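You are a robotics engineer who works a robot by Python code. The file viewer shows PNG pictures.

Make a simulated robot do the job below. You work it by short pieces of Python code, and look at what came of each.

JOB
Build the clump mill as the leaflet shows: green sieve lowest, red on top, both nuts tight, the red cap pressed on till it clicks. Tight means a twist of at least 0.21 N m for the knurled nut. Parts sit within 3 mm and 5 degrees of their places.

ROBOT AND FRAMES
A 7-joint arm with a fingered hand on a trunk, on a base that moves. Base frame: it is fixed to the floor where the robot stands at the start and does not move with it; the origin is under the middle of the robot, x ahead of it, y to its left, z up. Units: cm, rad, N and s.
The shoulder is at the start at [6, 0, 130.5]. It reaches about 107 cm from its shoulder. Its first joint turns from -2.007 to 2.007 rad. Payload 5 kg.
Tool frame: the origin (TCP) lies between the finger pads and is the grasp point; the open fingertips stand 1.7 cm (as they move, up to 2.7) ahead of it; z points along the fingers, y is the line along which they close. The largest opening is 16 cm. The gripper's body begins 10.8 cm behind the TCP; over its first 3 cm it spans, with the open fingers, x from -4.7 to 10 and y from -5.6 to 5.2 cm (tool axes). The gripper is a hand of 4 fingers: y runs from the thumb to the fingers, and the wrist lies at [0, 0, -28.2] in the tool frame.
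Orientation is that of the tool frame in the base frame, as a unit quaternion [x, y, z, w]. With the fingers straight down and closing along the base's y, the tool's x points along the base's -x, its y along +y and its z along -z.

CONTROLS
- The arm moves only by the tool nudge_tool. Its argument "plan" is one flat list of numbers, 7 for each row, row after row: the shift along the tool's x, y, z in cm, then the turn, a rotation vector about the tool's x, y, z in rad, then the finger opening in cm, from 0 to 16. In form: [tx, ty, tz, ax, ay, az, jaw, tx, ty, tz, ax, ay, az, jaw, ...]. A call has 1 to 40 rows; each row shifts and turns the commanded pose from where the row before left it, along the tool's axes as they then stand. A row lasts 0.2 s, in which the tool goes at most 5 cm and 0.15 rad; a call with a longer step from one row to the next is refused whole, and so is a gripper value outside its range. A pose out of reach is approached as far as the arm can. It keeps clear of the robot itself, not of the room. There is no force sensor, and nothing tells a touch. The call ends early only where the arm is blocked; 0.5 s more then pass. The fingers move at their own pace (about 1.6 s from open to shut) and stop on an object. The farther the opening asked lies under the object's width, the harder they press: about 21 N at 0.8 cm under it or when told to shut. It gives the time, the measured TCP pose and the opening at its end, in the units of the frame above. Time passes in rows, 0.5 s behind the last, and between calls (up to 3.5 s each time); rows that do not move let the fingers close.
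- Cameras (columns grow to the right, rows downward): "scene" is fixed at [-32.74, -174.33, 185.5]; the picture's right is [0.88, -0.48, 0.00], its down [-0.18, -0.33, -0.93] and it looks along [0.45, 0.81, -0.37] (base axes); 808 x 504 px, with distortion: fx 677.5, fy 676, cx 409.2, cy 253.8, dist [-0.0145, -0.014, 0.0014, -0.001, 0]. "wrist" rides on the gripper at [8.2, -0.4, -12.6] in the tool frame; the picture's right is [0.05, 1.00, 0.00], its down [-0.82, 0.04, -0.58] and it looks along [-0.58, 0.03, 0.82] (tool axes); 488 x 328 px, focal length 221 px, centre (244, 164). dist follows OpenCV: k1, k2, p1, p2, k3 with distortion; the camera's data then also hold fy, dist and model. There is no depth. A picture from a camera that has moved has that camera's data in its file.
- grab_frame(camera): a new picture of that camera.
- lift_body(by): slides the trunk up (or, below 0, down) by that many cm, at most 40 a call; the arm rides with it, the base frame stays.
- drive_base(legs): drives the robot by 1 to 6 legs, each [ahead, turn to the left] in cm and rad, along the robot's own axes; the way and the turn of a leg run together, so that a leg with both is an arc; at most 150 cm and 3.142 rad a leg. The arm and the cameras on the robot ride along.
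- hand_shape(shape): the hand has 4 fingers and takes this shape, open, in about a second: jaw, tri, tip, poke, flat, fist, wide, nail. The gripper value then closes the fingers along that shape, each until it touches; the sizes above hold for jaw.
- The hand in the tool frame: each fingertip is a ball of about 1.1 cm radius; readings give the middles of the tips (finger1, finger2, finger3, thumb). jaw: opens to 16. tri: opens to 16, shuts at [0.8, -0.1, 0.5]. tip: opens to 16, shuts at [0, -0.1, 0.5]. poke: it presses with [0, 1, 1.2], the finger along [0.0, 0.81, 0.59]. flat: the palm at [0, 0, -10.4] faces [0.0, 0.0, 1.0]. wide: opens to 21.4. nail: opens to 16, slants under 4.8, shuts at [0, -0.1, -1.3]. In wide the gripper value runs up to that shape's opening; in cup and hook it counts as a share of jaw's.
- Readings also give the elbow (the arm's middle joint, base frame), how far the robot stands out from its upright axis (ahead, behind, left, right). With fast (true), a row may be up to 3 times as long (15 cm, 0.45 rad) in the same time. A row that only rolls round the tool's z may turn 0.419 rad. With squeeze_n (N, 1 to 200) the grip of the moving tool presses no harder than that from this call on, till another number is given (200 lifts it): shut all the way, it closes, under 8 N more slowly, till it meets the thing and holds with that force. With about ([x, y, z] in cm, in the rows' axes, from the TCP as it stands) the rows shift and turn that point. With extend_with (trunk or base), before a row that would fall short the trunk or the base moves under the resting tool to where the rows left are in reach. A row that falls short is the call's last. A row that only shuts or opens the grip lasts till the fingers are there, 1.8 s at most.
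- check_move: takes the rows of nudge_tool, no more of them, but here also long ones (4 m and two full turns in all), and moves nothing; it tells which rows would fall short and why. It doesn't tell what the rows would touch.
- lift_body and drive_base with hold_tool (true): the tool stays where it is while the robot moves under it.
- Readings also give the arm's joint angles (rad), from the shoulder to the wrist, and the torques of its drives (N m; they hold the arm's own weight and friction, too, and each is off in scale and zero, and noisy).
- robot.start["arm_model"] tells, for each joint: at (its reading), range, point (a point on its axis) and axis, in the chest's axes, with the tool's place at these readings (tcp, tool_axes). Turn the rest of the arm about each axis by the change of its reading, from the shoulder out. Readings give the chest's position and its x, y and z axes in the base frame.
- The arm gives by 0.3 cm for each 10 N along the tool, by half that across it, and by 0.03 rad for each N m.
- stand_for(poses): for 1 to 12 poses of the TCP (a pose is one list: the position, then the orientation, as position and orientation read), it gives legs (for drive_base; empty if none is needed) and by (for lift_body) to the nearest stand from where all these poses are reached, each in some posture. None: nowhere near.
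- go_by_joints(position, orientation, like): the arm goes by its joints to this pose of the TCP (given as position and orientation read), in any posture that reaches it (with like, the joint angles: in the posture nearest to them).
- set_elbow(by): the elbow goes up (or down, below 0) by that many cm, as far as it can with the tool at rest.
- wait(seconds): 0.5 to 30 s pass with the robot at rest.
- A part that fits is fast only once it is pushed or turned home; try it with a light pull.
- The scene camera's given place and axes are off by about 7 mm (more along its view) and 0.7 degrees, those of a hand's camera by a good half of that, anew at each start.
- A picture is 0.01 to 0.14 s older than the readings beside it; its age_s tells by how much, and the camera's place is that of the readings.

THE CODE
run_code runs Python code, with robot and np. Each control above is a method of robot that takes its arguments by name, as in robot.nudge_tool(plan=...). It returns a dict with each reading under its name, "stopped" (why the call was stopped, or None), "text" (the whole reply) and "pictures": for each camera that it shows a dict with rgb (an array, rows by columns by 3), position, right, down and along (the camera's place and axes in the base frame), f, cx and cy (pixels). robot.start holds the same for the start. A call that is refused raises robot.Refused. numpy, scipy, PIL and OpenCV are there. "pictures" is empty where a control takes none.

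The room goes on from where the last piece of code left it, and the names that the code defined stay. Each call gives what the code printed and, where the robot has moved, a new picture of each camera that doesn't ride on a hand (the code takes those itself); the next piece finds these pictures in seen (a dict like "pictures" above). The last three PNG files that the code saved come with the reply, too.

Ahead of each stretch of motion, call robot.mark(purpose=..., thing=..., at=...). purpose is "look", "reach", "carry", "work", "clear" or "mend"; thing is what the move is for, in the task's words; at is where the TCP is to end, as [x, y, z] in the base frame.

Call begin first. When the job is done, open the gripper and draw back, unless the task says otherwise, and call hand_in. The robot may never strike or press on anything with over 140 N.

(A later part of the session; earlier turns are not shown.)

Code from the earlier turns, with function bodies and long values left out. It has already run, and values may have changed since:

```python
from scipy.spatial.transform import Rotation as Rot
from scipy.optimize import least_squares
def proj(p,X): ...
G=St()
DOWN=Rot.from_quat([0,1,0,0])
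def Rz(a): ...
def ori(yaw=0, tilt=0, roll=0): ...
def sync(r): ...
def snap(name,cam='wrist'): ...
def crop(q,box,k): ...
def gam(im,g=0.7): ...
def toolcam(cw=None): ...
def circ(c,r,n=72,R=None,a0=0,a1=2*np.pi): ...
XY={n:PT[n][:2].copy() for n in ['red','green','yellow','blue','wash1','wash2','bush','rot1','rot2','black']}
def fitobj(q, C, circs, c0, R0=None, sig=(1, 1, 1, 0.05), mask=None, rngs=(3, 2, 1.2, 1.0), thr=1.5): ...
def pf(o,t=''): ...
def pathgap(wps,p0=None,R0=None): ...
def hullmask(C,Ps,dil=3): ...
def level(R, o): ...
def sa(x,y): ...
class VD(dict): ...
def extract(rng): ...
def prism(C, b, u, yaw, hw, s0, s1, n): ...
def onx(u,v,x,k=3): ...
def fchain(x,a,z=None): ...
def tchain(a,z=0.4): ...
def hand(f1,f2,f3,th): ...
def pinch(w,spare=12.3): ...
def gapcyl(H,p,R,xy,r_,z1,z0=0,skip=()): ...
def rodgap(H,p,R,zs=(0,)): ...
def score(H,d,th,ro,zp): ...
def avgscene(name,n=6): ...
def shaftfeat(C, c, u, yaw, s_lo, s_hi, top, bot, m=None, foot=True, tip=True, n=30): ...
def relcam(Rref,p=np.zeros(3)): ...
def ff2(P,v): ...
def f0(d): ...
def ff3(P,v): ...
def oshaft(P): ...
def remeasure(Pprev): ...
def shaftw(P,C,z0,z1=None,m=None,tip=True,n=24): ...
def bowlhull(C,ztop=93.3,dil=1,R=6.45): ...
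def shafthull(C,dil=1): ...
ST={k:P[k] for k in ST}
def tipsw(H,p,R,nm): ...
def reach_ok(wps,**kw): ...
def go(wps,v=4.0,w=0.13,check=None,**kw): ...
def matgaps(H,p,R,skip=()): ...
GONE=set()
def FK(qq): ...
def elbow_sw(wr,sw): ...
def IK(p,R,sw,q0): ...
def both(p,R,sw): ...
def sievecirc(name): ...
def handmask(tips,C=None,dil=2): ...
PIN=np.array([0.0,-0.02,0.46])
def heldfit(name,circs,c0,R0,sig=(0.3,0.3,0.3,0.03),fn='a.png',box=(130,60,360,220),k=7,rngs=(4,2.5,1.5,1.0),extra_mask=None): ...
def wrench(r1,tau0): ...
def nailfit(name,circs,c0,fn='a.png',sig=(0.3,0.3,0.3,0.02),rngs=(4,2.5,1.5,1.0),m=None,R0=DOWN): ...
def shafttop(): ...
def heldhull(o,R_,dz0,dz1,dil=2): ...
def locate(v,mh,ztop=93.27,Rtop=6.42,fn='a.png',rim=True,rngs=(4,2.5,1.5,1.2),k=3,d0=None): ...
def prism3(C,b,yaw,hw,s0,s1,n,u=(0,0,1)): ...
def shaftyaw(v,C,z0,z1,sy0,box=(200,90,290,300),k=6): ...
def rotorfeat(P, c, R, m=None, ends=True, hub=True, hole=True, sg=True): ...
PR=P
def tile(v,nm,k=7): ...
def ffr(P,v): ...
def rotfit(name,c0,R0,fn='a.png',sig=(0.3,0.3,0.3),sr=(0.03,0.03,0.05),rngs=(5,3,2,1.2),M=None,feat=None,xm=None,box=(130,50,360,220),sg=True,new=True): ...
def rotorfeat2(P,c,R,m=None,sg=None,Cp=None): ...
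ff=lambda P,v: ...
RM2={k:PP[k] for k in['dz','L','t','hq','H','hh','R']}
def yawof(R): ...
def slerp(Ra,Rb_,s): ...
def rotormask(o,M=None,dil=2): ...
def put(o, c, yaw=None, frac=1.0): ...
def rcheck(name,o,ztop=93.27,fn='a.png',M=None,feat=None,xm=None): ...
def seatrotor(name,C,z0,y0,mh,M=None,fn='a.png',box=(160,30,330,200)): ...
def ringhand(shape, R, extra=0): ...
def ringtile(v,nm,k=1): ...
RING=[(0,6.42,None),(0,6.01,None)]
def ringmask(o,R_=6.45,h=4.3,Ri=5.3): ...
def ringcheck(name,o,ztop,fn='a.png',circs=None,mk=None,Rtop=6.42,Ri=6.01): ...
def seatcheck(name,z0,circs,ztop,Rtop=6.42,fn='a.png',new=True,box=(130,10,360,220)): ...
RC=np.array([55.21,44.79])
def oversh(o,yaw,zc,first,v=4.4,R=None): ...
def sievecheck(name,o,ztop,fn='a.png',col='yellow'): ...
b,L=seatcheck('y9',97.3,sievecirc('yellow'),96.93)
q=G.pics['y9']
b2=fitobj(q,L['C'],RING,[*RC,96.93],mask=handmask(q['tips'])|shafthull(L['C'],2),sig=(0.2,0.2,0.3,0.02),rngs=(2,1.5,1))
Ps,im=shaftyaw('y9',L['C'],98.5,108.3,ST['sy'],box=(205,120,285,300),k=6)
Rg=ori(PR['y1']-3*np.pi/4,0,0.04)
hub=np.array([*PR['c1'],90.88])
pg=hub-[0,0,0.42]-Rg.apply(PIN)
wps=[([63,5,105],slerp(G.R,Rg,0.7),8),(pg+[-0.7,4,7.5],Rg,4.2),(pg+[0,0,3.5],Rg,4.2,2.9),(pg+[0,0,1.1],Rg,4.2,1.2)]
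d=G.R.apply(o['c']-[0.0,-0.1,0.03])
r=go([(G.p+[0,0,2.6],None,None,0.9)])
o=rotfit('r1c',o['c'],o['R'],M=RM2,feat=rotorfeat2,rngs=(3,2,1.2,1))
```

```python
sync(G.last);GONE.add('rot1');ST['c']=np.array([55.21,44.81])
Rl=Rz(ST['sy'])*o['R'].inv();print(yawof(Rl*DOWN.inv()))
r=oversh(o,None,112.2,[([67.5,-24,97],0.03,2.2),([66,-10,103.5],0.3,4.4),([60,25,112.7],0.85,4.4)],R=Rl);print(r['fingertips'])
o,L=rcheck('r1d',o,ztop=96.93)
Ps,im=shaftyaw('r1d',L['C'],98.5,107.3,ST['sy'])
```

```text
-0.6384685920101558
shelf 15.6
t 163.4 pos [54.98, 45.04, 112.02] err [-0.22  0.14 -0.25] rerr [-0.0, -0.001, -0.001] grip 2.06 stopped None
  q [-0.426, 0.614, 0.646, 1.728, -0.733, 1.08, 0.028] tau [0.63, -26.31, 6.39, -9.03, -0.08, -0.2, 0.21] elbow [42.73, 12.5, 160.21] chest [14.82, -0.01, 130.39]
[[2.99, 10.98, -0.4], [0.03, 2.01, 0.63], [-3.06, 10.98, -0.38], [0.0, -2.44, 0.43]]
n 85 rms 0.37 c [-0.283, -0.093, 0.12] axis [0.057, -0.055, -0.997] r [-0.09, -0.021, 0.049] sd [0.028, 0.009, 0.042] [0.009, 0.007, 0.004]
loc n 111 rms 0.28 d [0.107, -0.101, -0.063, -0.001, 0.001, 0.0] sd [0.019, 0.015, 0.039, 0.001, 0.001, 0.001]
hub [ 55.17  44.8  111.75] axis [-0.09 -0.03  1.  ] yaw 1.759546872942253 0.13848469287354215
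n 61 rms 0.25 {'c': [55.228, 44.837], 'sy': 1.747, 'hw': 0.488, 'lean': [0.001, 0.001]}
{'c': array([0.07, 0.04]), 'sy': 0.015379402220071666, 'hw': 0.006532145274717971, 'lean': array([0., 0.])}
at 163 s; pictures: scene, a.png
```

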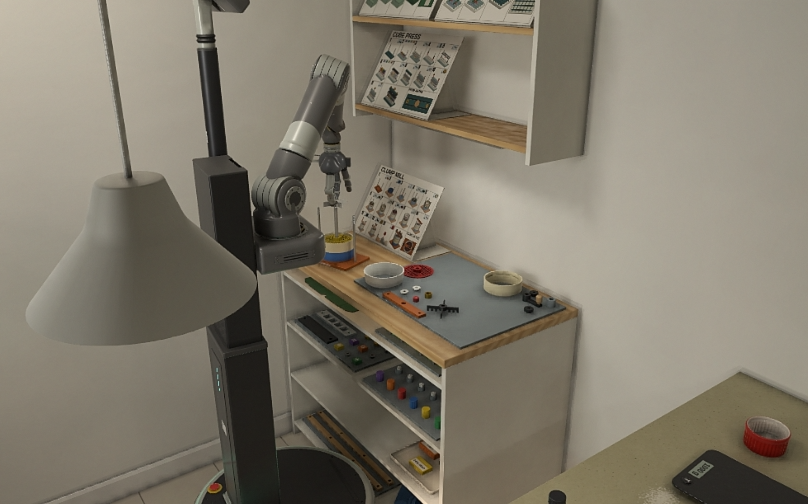

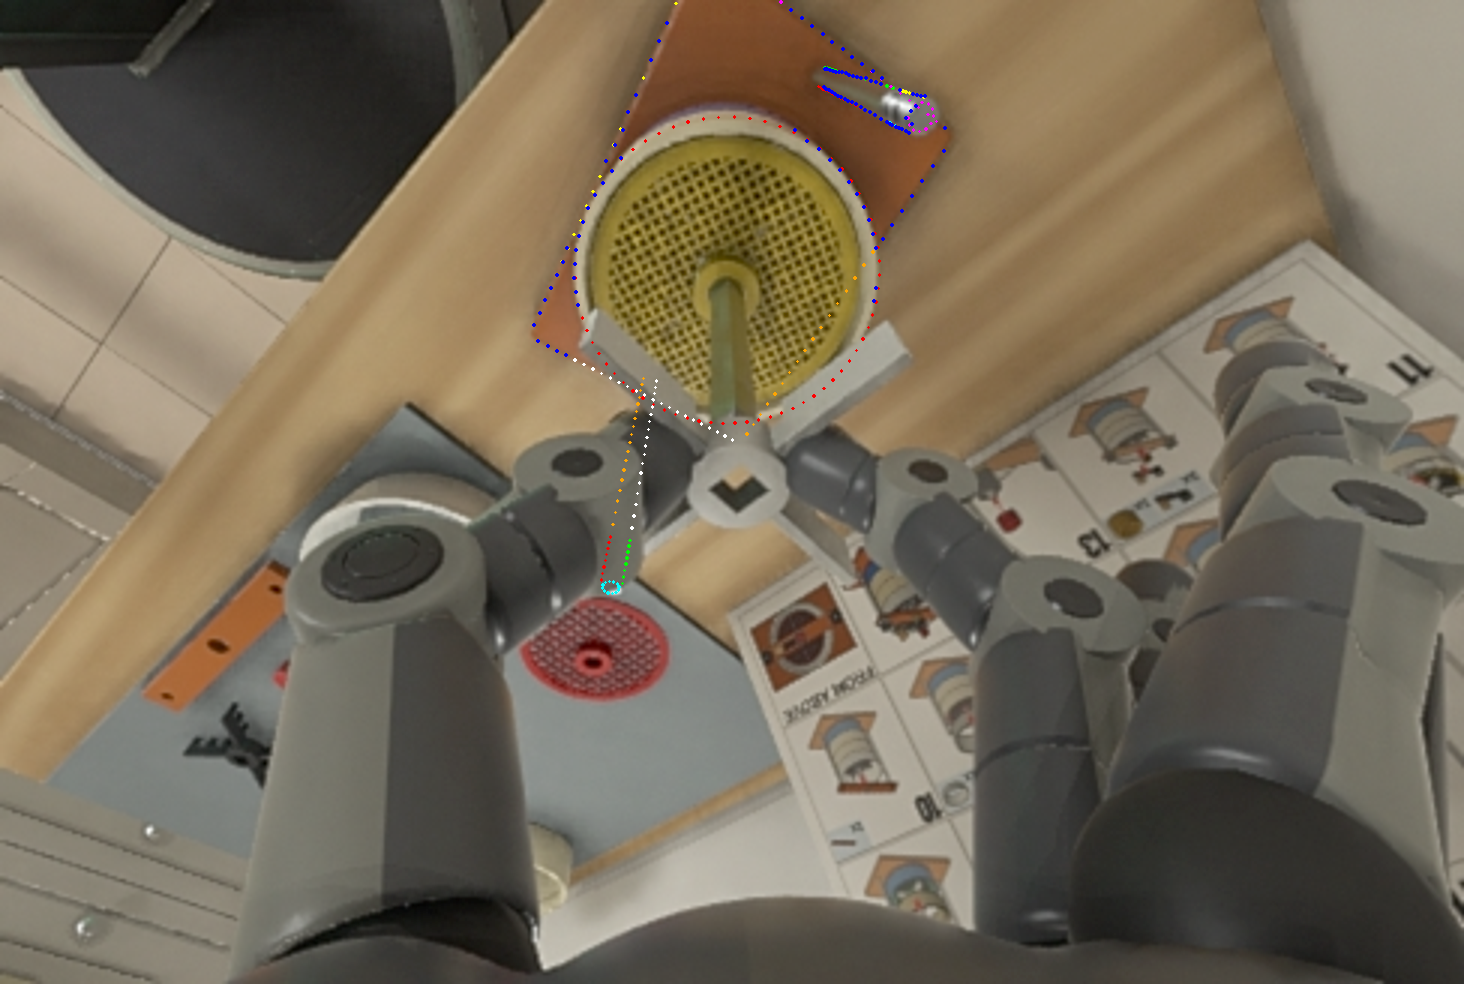

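```python
o=rotfit('r1e',o['c'],o['R'],M=RM2,feat=rotorfeat2,rngs=(3,2,1.2,1),sig=(0.2,0.2,0.2),sr=(0.06,0.06,0.06),box=(170,80,330,210))
print('hub',G.p+G.R.apply(o['c']),'axis',G.R.apply(o['axis']),'yaw',yawof(G.R*o['R']))
gam(crop(G.pics['r1e'],(170,80,330,210),8),0.8).save('b.png')
```

```text
n 95 rms 0.34 c [-0.442, -0.093, 0.361] axis [0.05, -0.065, -0.997] r [-0.003, -0.011, 0.003] sd [0.032, 0.008, 0.049] [0.008, 0.007, 0.004]
hub [ 55.3   44.71 111.51] axis [-0.09 -0.05  1.  ] yaw 1.7636801121665344
at 163 s; pictures: a.png, b.png
```

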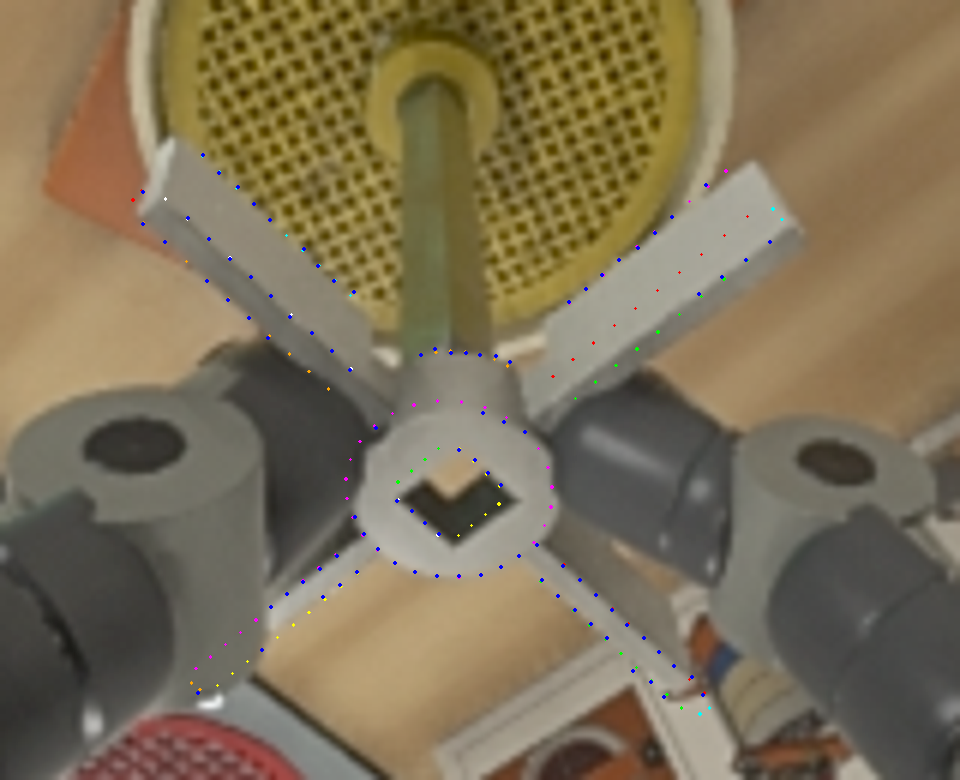

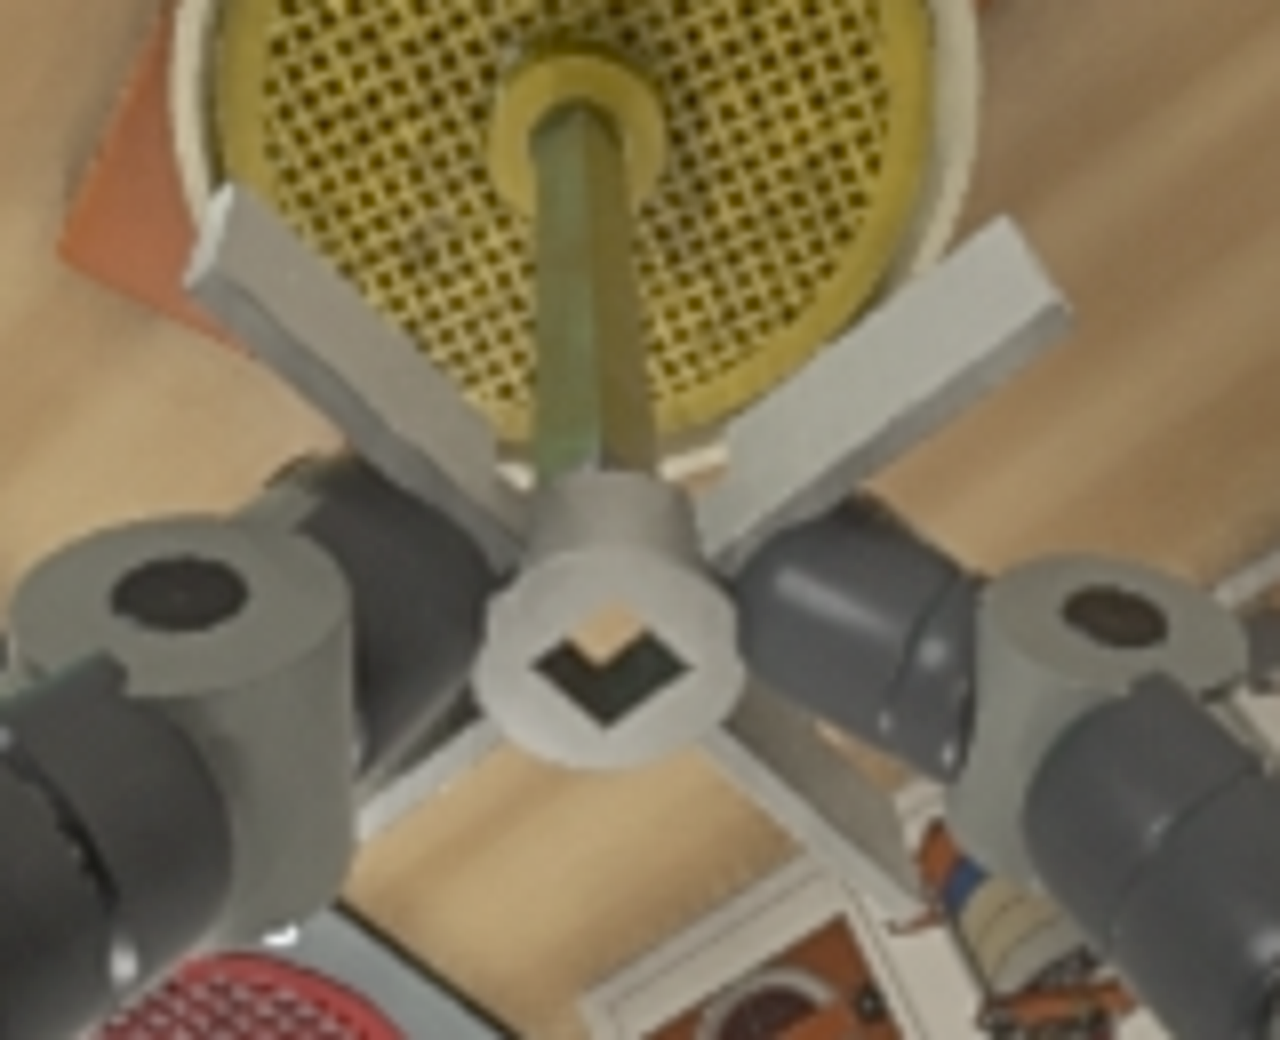

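```python
T=toolcam();M=RM2
R45=DOWN*Rz(np.pi/4)
# rotor frame: find blades by their tool direction
def bl(R,sx,sy):
    ks=[(R*Rz(k*np.pi/2)).apply([1,0,0]) for k in range(4)];return int(np.argmax([v[0]*sx+v[1]*sy for v in ks]))
def P_(k,a,b,z): return Rz(k*np.pi/2).apply([a,b,z])
R0=o['R'];kl,kr=bl(R0,1,-1),bl(R0,1,1)
def side(k): return np.sign((R0*Rz(k*np.pi/2)).apply([0,1,0])[0])
hq=M['hq'];cs_=np.array([[a*hq,b*hq,0] for a in(1,-1) for b in(1,-1)]);ct=R0.apply(cs_)
U=[cs_[ct[:,1].argmin()],cs_[ct[:,1].argmax()],cs_[ct[:,0].argmin()],cs_[ct[:,0].argmax()],
   P_(kl,M['L'],-side(kl)*M['t'],-M['dz']),P_(kl,M['L'],side(kl)*M['t'],-M['H']),P_(kr,M['L'],-side(kr)*M['t'],-M['dz']),P_(kr,M['L'],side(kr)*M['t'],-M['H'])]
uv=np.array([(529,666),(694,665),(607,732),(618,597),(184,281),(228,181),(1077,316),(1008,211)])/8+[170,80]-0.5
s_=least_squares(lambda x:(proj(T,x[:3]+(R0*Rot.from_rotvec(x[3:])).apply(U))-uv).ravel(),np.r_[0,0,0,0,0,0]);print(s_.x.round(3),s_.fun.round(2))
o=rotfit('r1e',s_.x[:3],R0*Rot.from_rotvec(s_.x[3:]),M=RM2,feat=rotorfeat2,rngs=(1.2,1,1),sig=(0.1,0.1,0.1),sr=(0.03,0.03,0.03),box=(170,80,330,210),new=False)
print('hub',G.p+G.R.apply(o['c']),'axis',G.R.apply(o['axis']),'yaw',yawof(G.R*o['R']))
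```

```text
[-0.39  0.04  0.14  0.12  0.06 -0.06] [ 0.13 -0.12  0.06  0.38 -0.02  0.1   0.08 -0.04 -0.63  0.28  0.88 -0.49  0.31  0.06 -0.8  -0.18]
n 118 rms 0.34 c [-0.383, 0.001, 0.137] axis [-0.03, 0.041, -0.999] r [0.009, -0.043, 0.003] sd [0.021, 0.006, 0.033] [0.006, 0.005, 0.003]
hub [ 55.31  44.82 111.73] axis [ 0.04 -0.01  1.  ] yaw 1.7056388948475985
at 163 s; pictures: a.png
```

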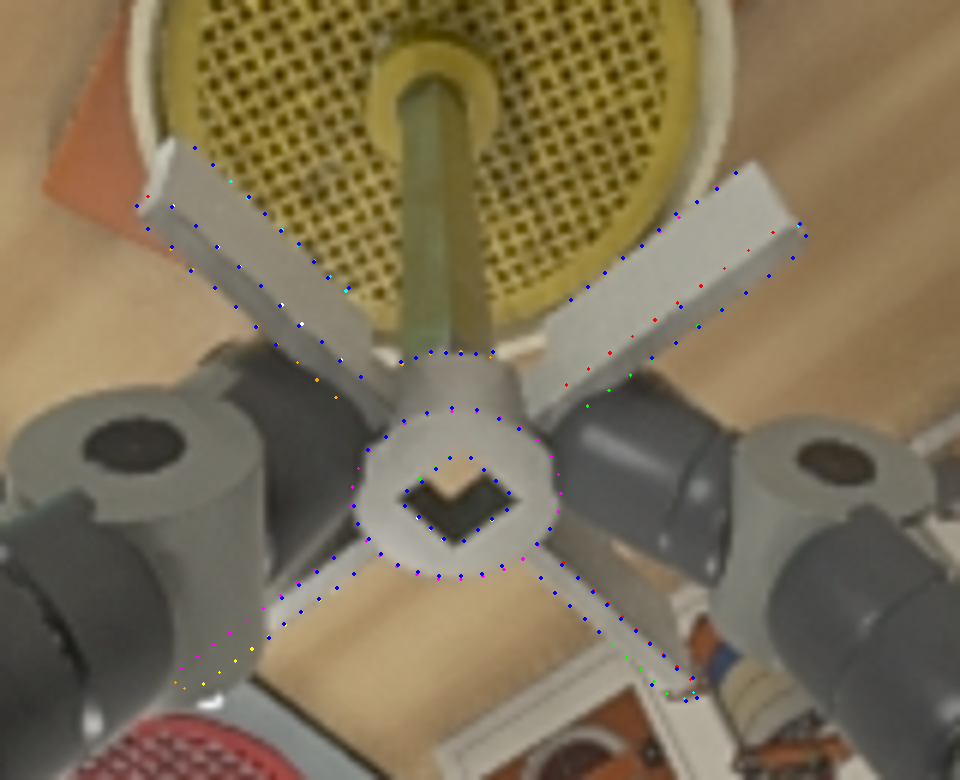

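```python
ST['sy']=1.715
p1,R1=put(o,[55.21,44.82,110.5],ST['sy'],0.85)
r=go([(p1+[0,0,0.9],R1,None),(p1,R1,None,0.45)])
o=rotfit('r1f',o['c'],o['R'],M=RM2,feat=rotorfeat2,rngs=(2,1.2,1),sig=(0.1,0.1,0.1),sr=(0.02,0.02,0.02),box=(170,80,330,210))
L=locate('r1f',handmask(G.pics['r1f']['tips'])|rotormask(o),ztop=96.93,fn=None)
print('hub',G.p+G.R.apply(o['c']),'axis',G.R.apply(o['axis']),'yaw',yawof(G.R*o['R']))
Ps,im=shaftyaw('r1f',L['C'],98.5,106.5,ST['sy'])
gam(crop(G.pics['r1f'],(205,120,285,200),12),0.8).save('b.png')
```

```text
t 164.4 pos [55.05, 45.14, 110.68] err [0.16 0.1  0.05] rerr [-0.003, 0.002, -0.001] grip 2.09 stopped None
  q [-0.457, 0.62, 0.623, 1.749, -0.764, 1.04, 0.079] tau [0.33, -25.5, 5.55, -8.38, -0.2, -0.11, 0.13] elbow [42.27, 13.39, 160.07] chest [14.82, 0.03, 130.39]
n 122 rms 0.37 c [-0.411, 0.007, 0.174] axis [-0.038, 0.051, -0.998] r [0.012, 0.001, -0.006] sd [0.023, 0.006, 0.035] [0.006, 0.005, 0.003]
loc n 125 rms 0.29 d [-0.061, 0.004, -0.176, 0.001, -0.002, 0.0] sd [0.012, 0.011, 0.019, 0.001, 0.001, 0.001]
hub [ 55.25  44.84 110.51] axis [0.02 0.   1.  ] yaw 1.7086674843614613
n 66 rms 0.34 {'c': [55.211, 44.807], 'sy': 1.731, 'hw': 0.487, 'lean': [-0.001, -0.001]}
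{'c': array([0.07, 0.04]), 'sy': 0.015070137244534317, 'hw': 0.006336983799213762, 'lean': array([0., 0.])}
at 164 s; pictures: scene, a.png, b.png
```

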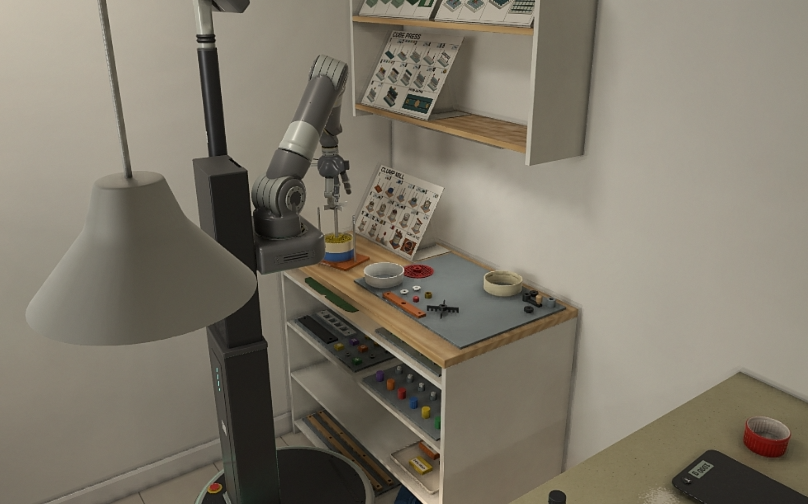

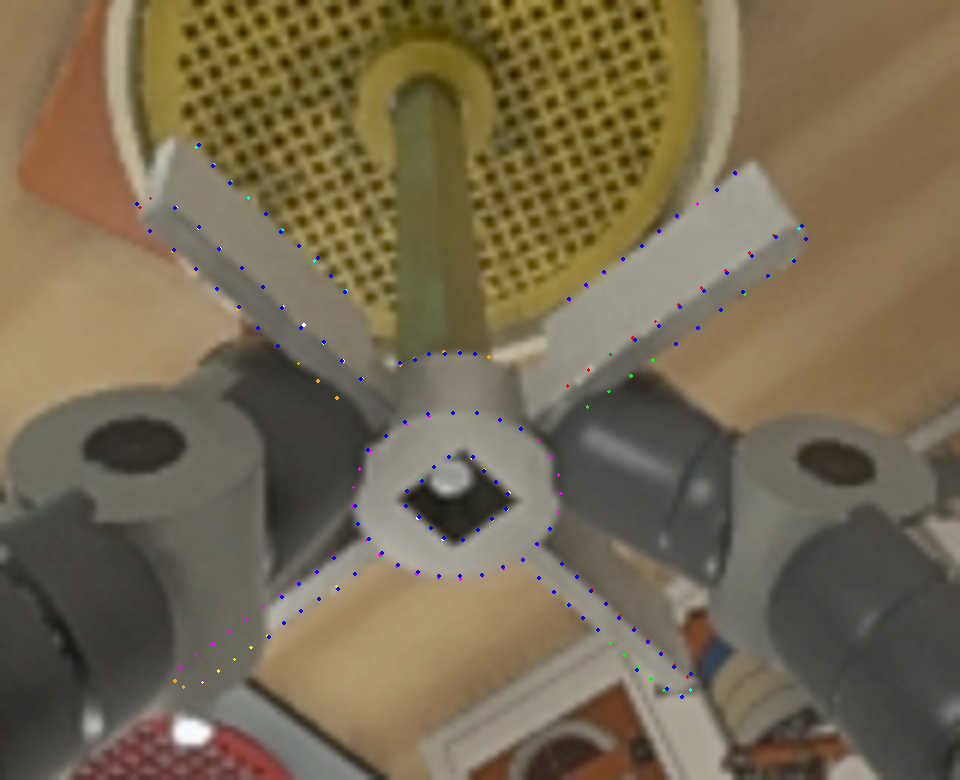

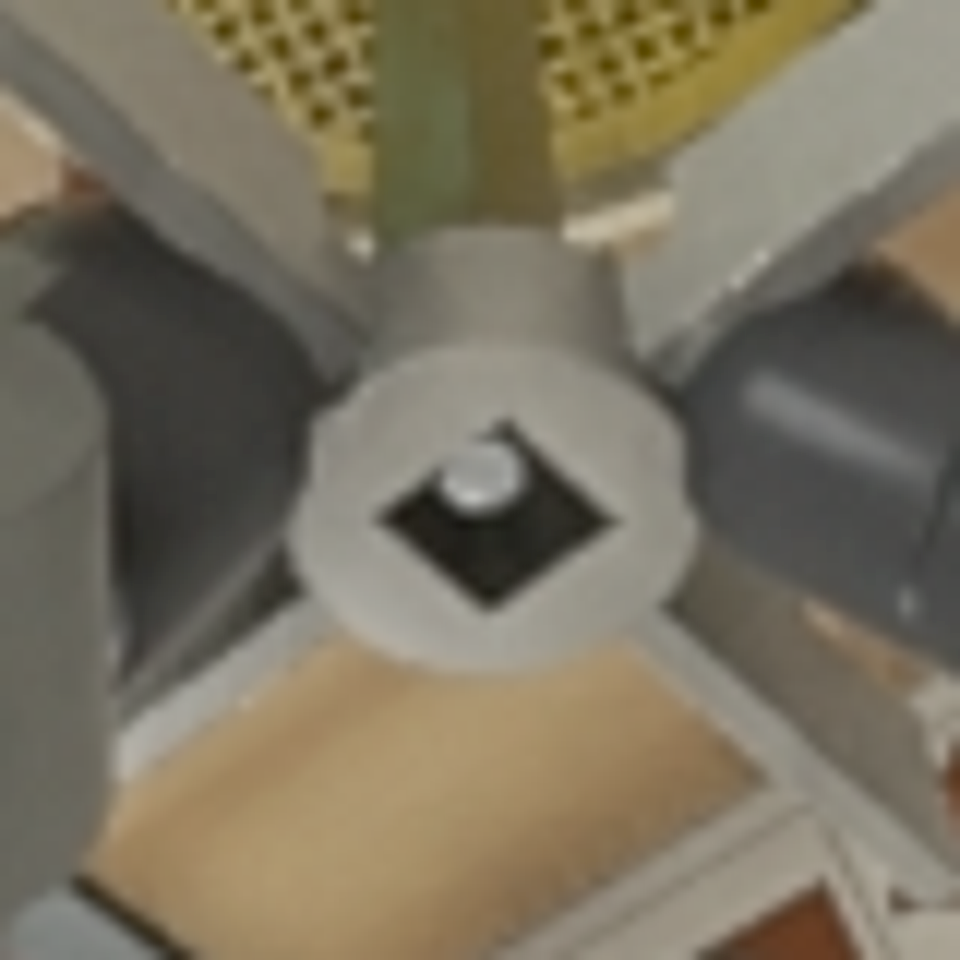

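```python
ST['sy']=1.72
p1,R1=put(o,[55.21,44.80,109.0],ST['sy'],0.5)
r=go([(p1+[0,0,1.15],R1,None),(p1,R1,None,0.4)])
def rcheck2(name,o,ztop,M=None,feat=None,fn='a.png'):
    h=ST['top']-(G.p+G.R.apply(o['c']))[2]
    sm=hullmask(toolcam(),[np.concatenate([o['c']+o['R'].apply(circ([0,0,z],0.75)) for z in(0,h)])],1) if h>0 else None
    o=rotfit(name,o['c'],o['R'],M=M or RM2,feat=feat or rotorfeat2,rngs=(2,1.2,1),sig=(0.1,0.1,0.15),sr=(0.02,0.02,0.02),box=(170,80,330,210),xm=sm,fn=fn)
    L=locate(name,handmask(G.pics[name]['tips'])|rotormask(o,M),ztop=ztop,fn=None)
    print('hub',(G.p+G.R.apply(o['c'])).round(3).tolist(),'axis',G.R.apply(o['axis']).round(3).tolist(),'yaw',yawof(G.R*o['R']),'tcp',G.p);return o,L
o,L=rcheck2('r1g',o,96.93)
```

```text
t 165.6 pos [54.98, 45.05, 109.29] err [0.12 0.02 0.13] rerr [-0.007, 0.0, 0.003] grip 2.09 stopped None
  q [-0.471, 0.639, 0.607, 1.761, -0.782, 1.007, 0.101] tau [1.45, -26.85, 5.88, -8.14, -0.13, -0.16, 0.15] elbow [42.6, 13.45, 159.44] chest [14.83, 0.03, 130.39]
n 91 rms 0.34 c [-0.412, 0.005, 0.168] axis [-0.042, 0.062, -0.997] r [0.011, 0.005, -0.004] sd [0.027, 0.007, 0.042] [0.005, 0.005, 0.003]
loc n 130 rms 0.31 d [-0.102, -0.079, -0.095, 0.001, -0.003, 0.0] sd [0.01, 0.009, 0.017, 0.001, 0.001, 0.001]
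hub [55.275, 44.747, 108.995] axis [0.019, 0.013, 1.0] yaw 1.7125951752995208 tcp [ 54.93  44.98 109.15]
at 166 s; pictures: scene, a.png
```

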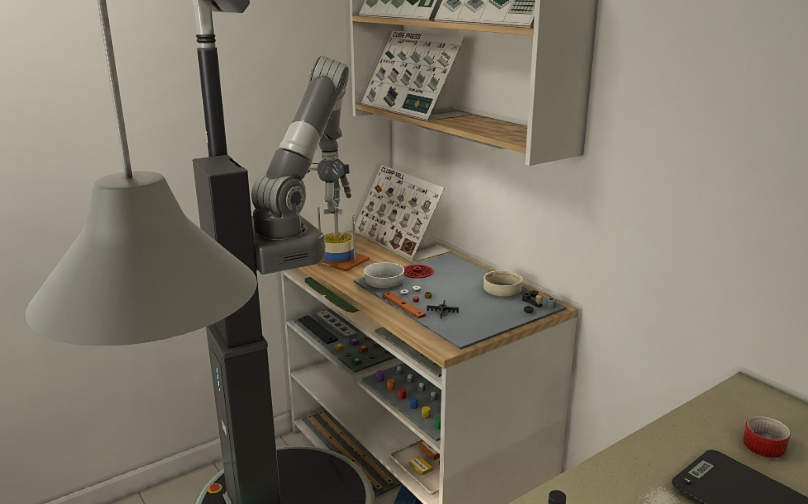

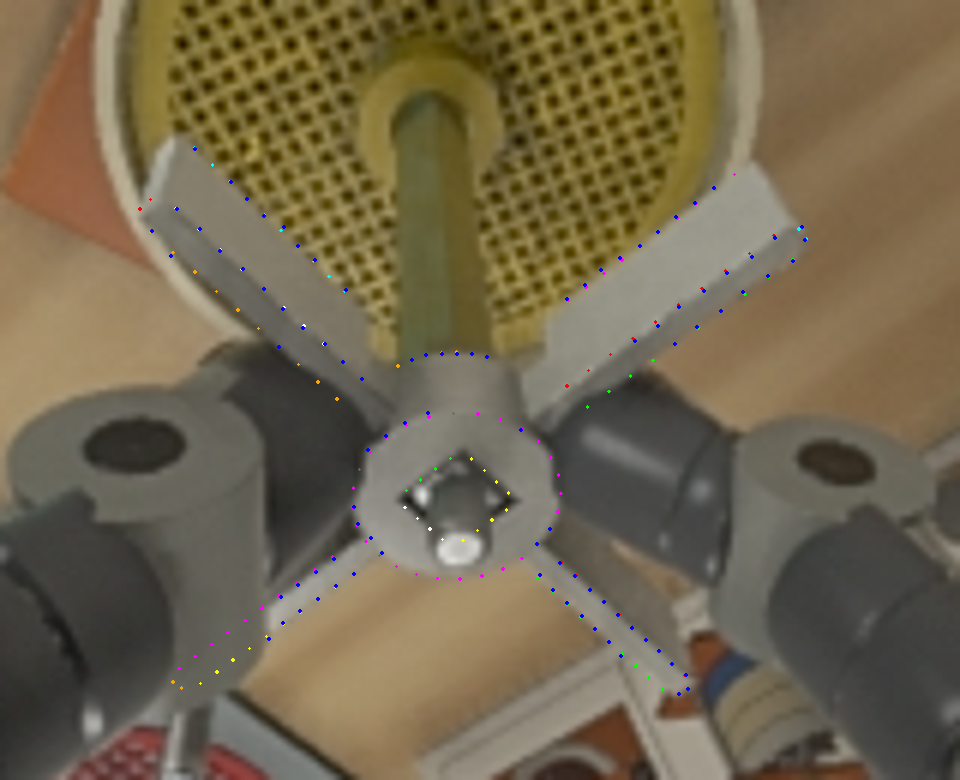

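```python
p1,R1=put(o,[55.21,44.81,99.9],ST['sy'],0.3)
r=go([(p1+[0,0,1.1],R1,None,1.6),(p1,R1,None,0.55)])
o,L=rcheck2('r1h',o,96.93,fn=None)
assert o['c'][2]>-0.15
robot.mark(purpose='clear',thing='grey rotor',at=[57,41,113])
r=go([(None,None,4.2)])
q=snap('r1i');mh=handmask(q['tips']);L=locate('r1i',mh,ztop=96.93,fn=None)
P=seatrotor('r1i',L['C'],98.63,ST['sy'],mh,box=(140,40,350,220))
```

```text
t 167.3 pos [55.01, 45.0, 100.2] err [ 0.15 -0.04  0.15] rerr [-0.0, 0.004, -0.002] grip 2.09 stopped None
  q [-0.525, 0.787, 0.532, 1.782, -0.855, 0.817, 0.26] tau [0.16, -29.25, 5.28, -7.48, -0.19, -0.14, 0.18] elbow [45.31, 17.06, 155.18] chest [14.86, 0.04, 130.42]
n 91 rms 0.3 c [-0.39, 0.022, 0.13] axis [-0.046, 0.07, -0.996] r [0.009, 0.004, -0.002] sd [0.023, 0.007, 0.036] [0.005, 0.005, 0.003]
loc n 129 rms 0.26 d [-0.094, -0.137, -0.053, 0.001, 0.0, -0.0] sd [0.005, 0.004, 0.012, 0.001, 0.001, 0.001]
hub [55.241, 44.832, 99.893] axis [0.025, 0.01, 1.0] yaw 1.7106219317409617 tcp [ 54.9   45.04 100.01]
t 168.8 pos [54.99, 45.0, 100.23] err [ 0.09 -0.04  0.22] rerr [-0.002, -0.0, -0.002] grip 4.14 stopped None
  q [-0.525, 0.785, 0.531, 1.782, -0.857, 0.817, 0.262] tau [0.23, -28.11, 5.23, -7.26, -0.09, -0.19, 0.18] elbow [45.31, 17.06, 155.18] chest [14.84, 0.02, 130.42]
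loc n 139 rms 0.25 d [-0.091, -0.131, -0.041, 0.001, -0.0, 0.0] sd [0.005, 0.004, 0.011, 0.001, 0.001, 0.001]
n 119 rms 0.19 {'c': [55.179, 44.837], 'z': 98.584, 'y': 1.703}
{'c': array([0.02, 0.01]), 'z': 0.03695188390482234, 'y': 0.0011435796880339068}
at 169 s; pictures: scene, a.png
```

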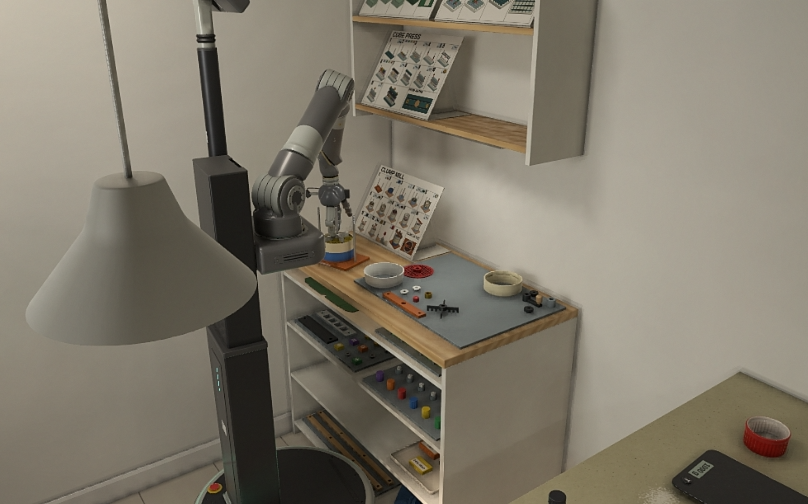

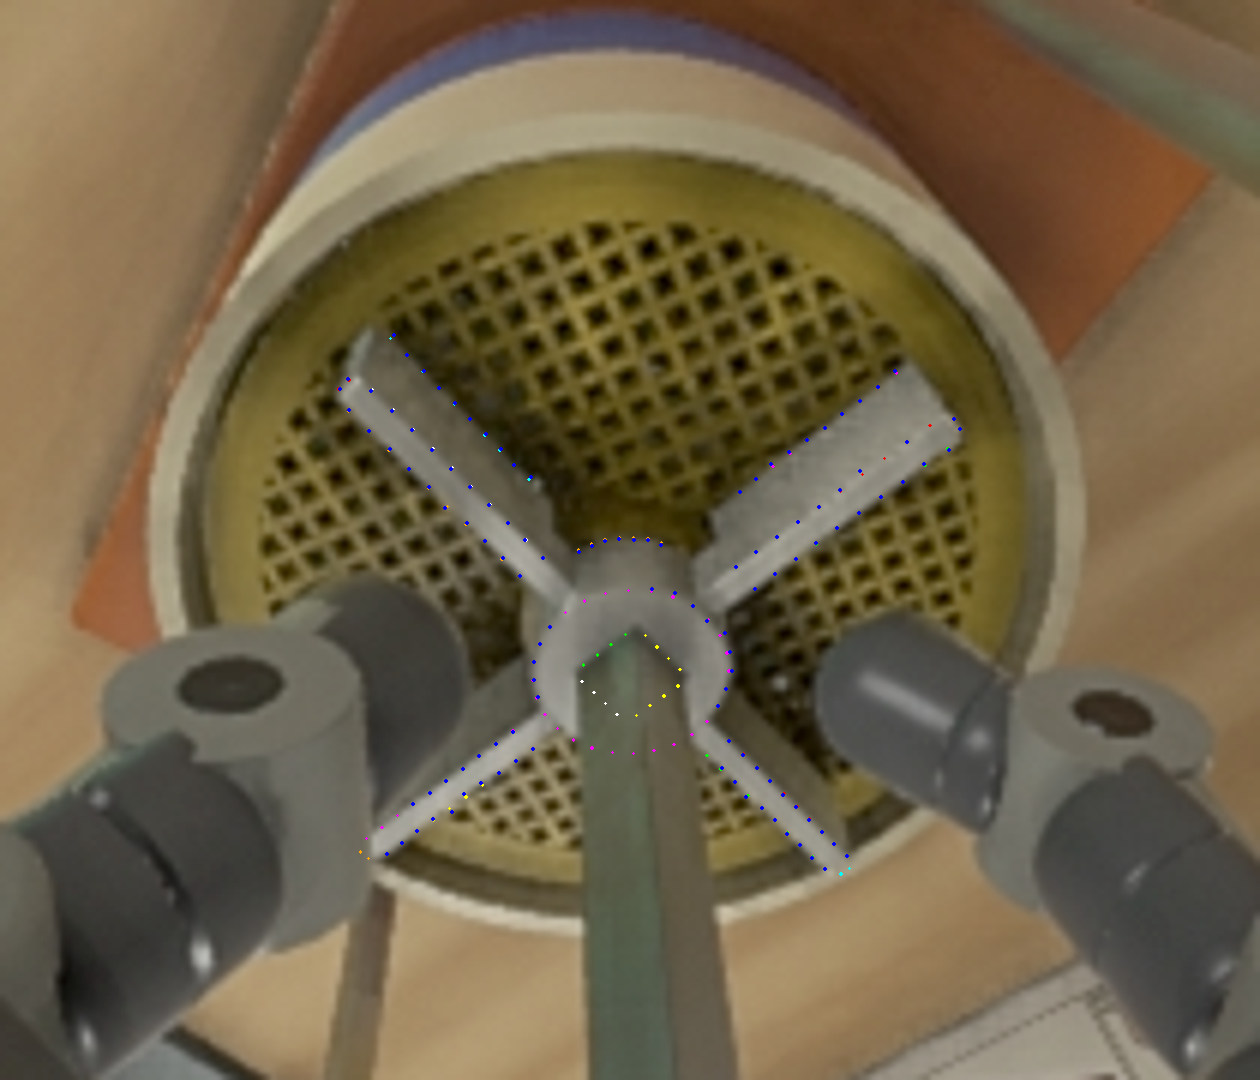

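```python
ST['sy']=1.71
go([([55.15,44.9,109.5],ori(-0.62,0,0.013),None,3.3),([55.5,44.4,112.7],None,None,3.3),([57.5,40,113.2],None,None)],quiet=True)
robot.mark(purpose='reach',thing='beige ring',at=[*XY['ring2'],92.7])
r=robot.hand_shape(shape='jaw');G.last=r;G.jaw=16
Rr=ori(-0.4,0,0.013);pr1=np.array([*XY['ring2'],93.8])+[0.1,0.1,0]
H=hand(8.7,8.7,8.7,8.8);print(matgaps(H,pr1-[0,0,1.1],Rr,skip=('ring2',)))
wps=[([70,17,103.2],Rr,None),([83,1,96.9],Rr,15.2),(pr1+[-1.5,1.2,2.3],Rr,None),(pr1+[0,0,1.8],Rr,None,2.0),(pr1,Rr,None,0.9)]
print(pathgap(wps)[0].min())
r=go(wps,v=4.5);print(r['fingertips'])
o=heldfit('g2a',RING,G.R.inv().apply(np.array([*XY['ring2'],93.02])-np.array(r['position'])),G.R.inv(),sig=(0.4,0.4,0.3,0.008),box=(90,20,400,260),k=5,rngs=(3,2,1.5,1))
print(np.array(r['position'])+G.R.apply(o['c']))
```

```text
{}
7.7
t 175.5 pos [93.09, -7.52, 94.22] err [-0.09  0.06  0.42] rerr [-0.006, -0.004, -0.001] grip 15.12 stopped None
  q [0.323, 1.244, 0.464, 0.956, -0.841, 1.211, -1.388] tau [1.29, -38.54, 5.4, -8.31, 0.2, 0.04, 0.21] elbow [57.26, -10.08, 139.3] chest [14.83, -0.01, 130.36]
[[3.04, 8.68, 0.67], [-0.04, 8.61, 0.53], [-2.93, 8.65, 0.59], [0.02, -8.86, 0.4]]
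in tool c [-0.084, -0.025, 1.192] axis [-0.003, 0.013, -1.0] n 149 rms 0.3 sd [0.006, 0.007, 0.012, 0.002, 0.002]
[93.16 -7.56 93.03]
at 175 s; pictures: scene, a.png
```

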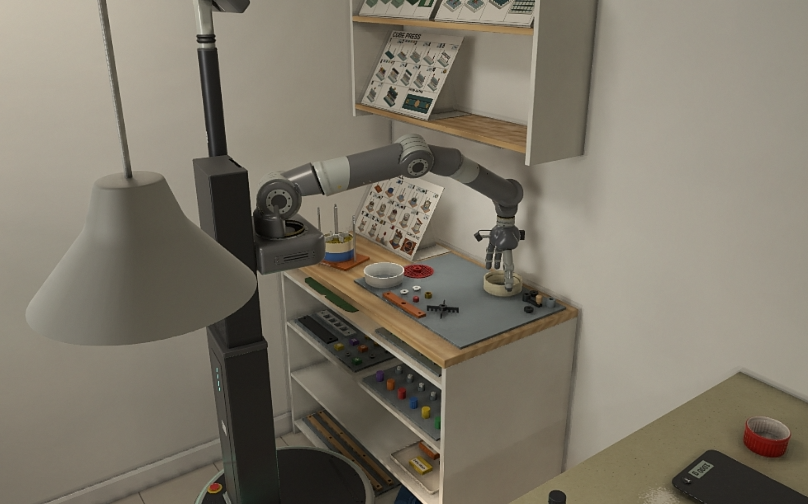

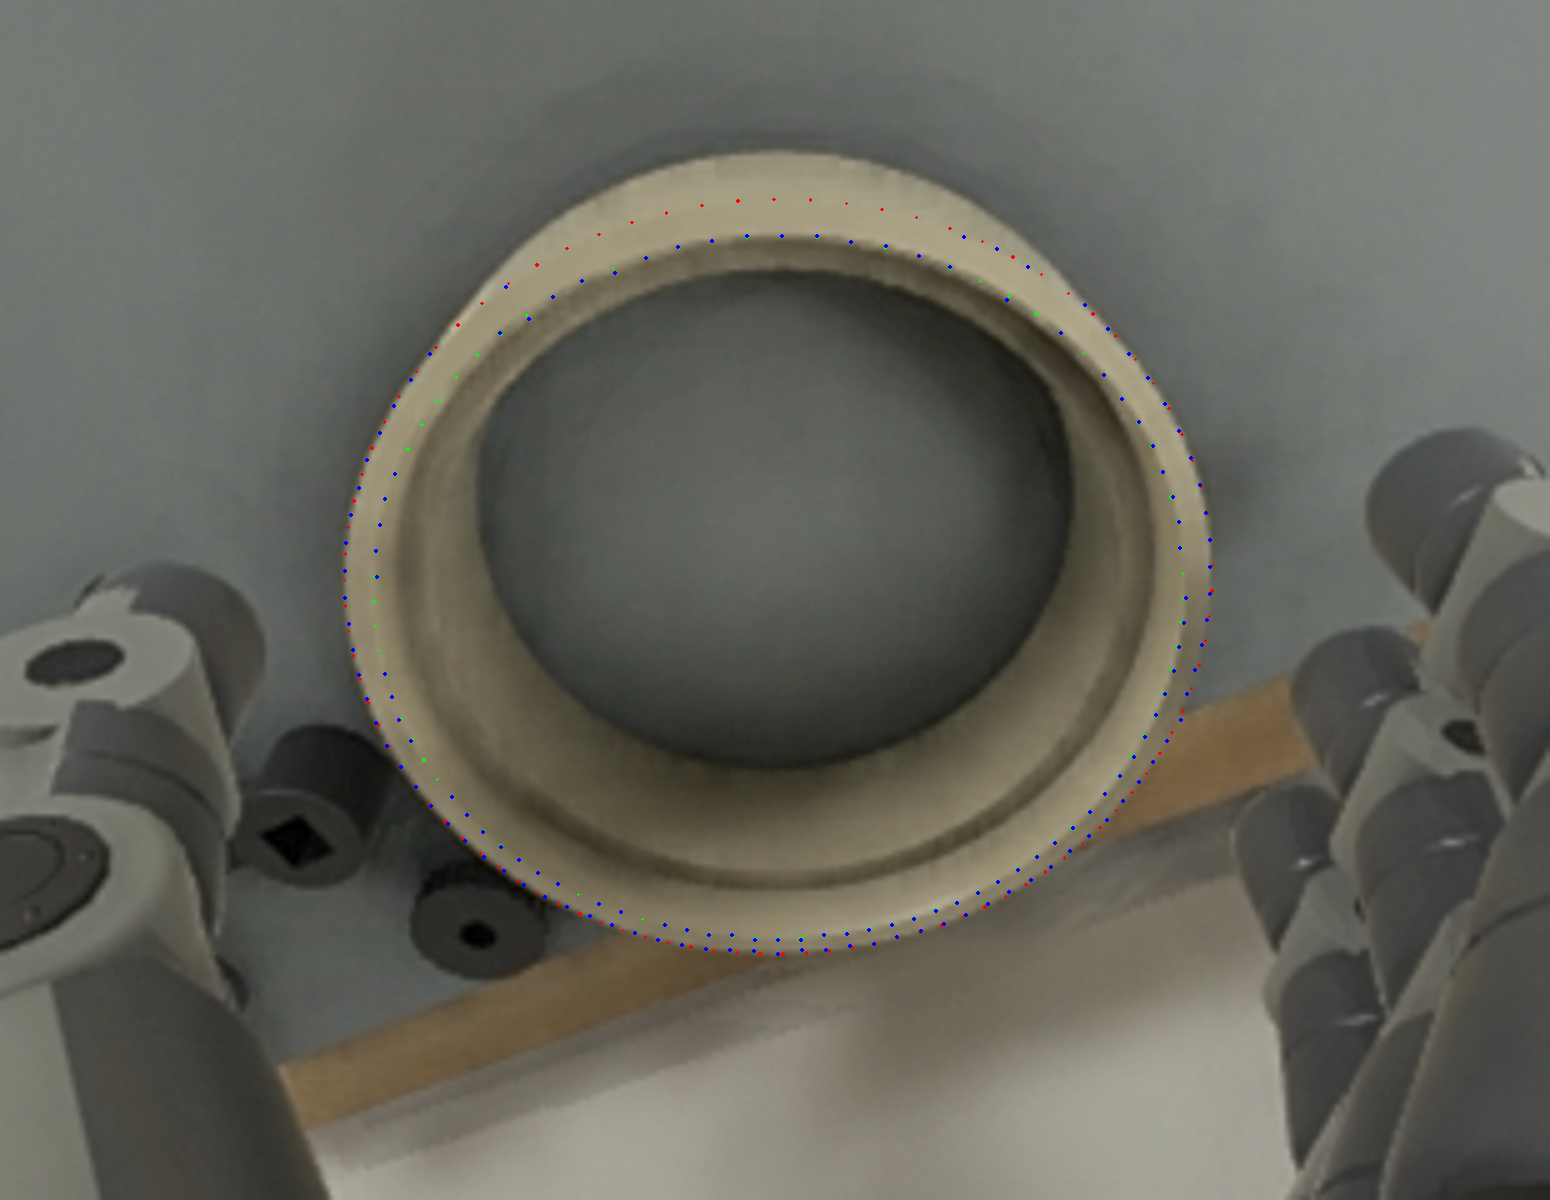

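```python
sync(G.last)
c=G.p+G.R.apply(o['c']);p1=c-G.R.apply([0,-0.08,-0.3])
go([(p1,None,14.0,0.55),(None,None,0)],squeeze_n=9);print(G.last['fingertips'])
o=heldfit('g2b',RING,[0,-0.1,-0.3],o['R'],sig=(0.2,0.2,0.3,0.01),box=(90,20,400,260),k=5,rngs=(3,2,1.5,1),fn=None)
assert -0.6<o['c'][2]<0.1
robot.mark(purpose='carry',thing='beige ring',at=[55.2,44.8,100.3])
r=go([(G.p+[-0.2,0.3,1.0],None,None,0.5),(G.p+[-1.6,1.2,2.6],None,None,1.2)]);print(r['fingertips'])
o=heldfit('g2c',RING,o['c'],o['R'],sig=(0.2,0.2,0.3,0.02),box=(90,20,400,260),k=5,rngs=(3,2,1.5,1))
```

```text
t 177.9 pos [93.08, -7.55, 92.89] err [-0.12 -0.06  0.16] rerr [0.0, 0.0, 0.0] grip 11.75 stopped None
  q [0.318, 1.271, 0.459, 0.941, -0.84, 1.194, -1.382] tau [1.44, -38.47, 5.13, -7.82, 0.05, -0.06, -0.02] elbow [57.51, -10.11, 138.28] chest [14.84, -0.0, 130.36]
[[3.06, 6.32, 0.6], [-0.02, 7.21, 0.7], [-2.99, 6.38, 0.65], [0.05, -7.79, 0.47]]
in tool c [-0.044, -0.177, -0.374] axis [-0.011, 0.013, -1.0] n 114 rms 0.32 sd [0.007, 0.008, 0.019, 0.002, 0.003]
t 179.3 pos [91.62, -6.35, 95.42] err [ 0.02 -0.06  0.09] rerr [0.001, -0.004, -0.002] grip 11.24 stopped None
  q [0.347, 1.185, 0.499, 1.072, -0.866, 1.168, -1.314] tau [-0.1, -37.21, 6.65, -8.58, 0.17, 0.16, 0.09] elbow [56.62, -10.73, 141.5] chest [14.83, -0.0, 130.37]
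[[3.06, 6.32, 0.6], [0.02, 7.03, 0.64], [-2.9, 6.3, 0.58], [-0.05, -7.55, 0.36]]
in tool c [-0.039, -0.075, -0.348] axis [0.006, 0.027, -1.0] n 108 rms 0.3 sd [0.007, 0.008, 0.019, 0.003, 0.003]
at 179 s; pictures: scene, a.png
```

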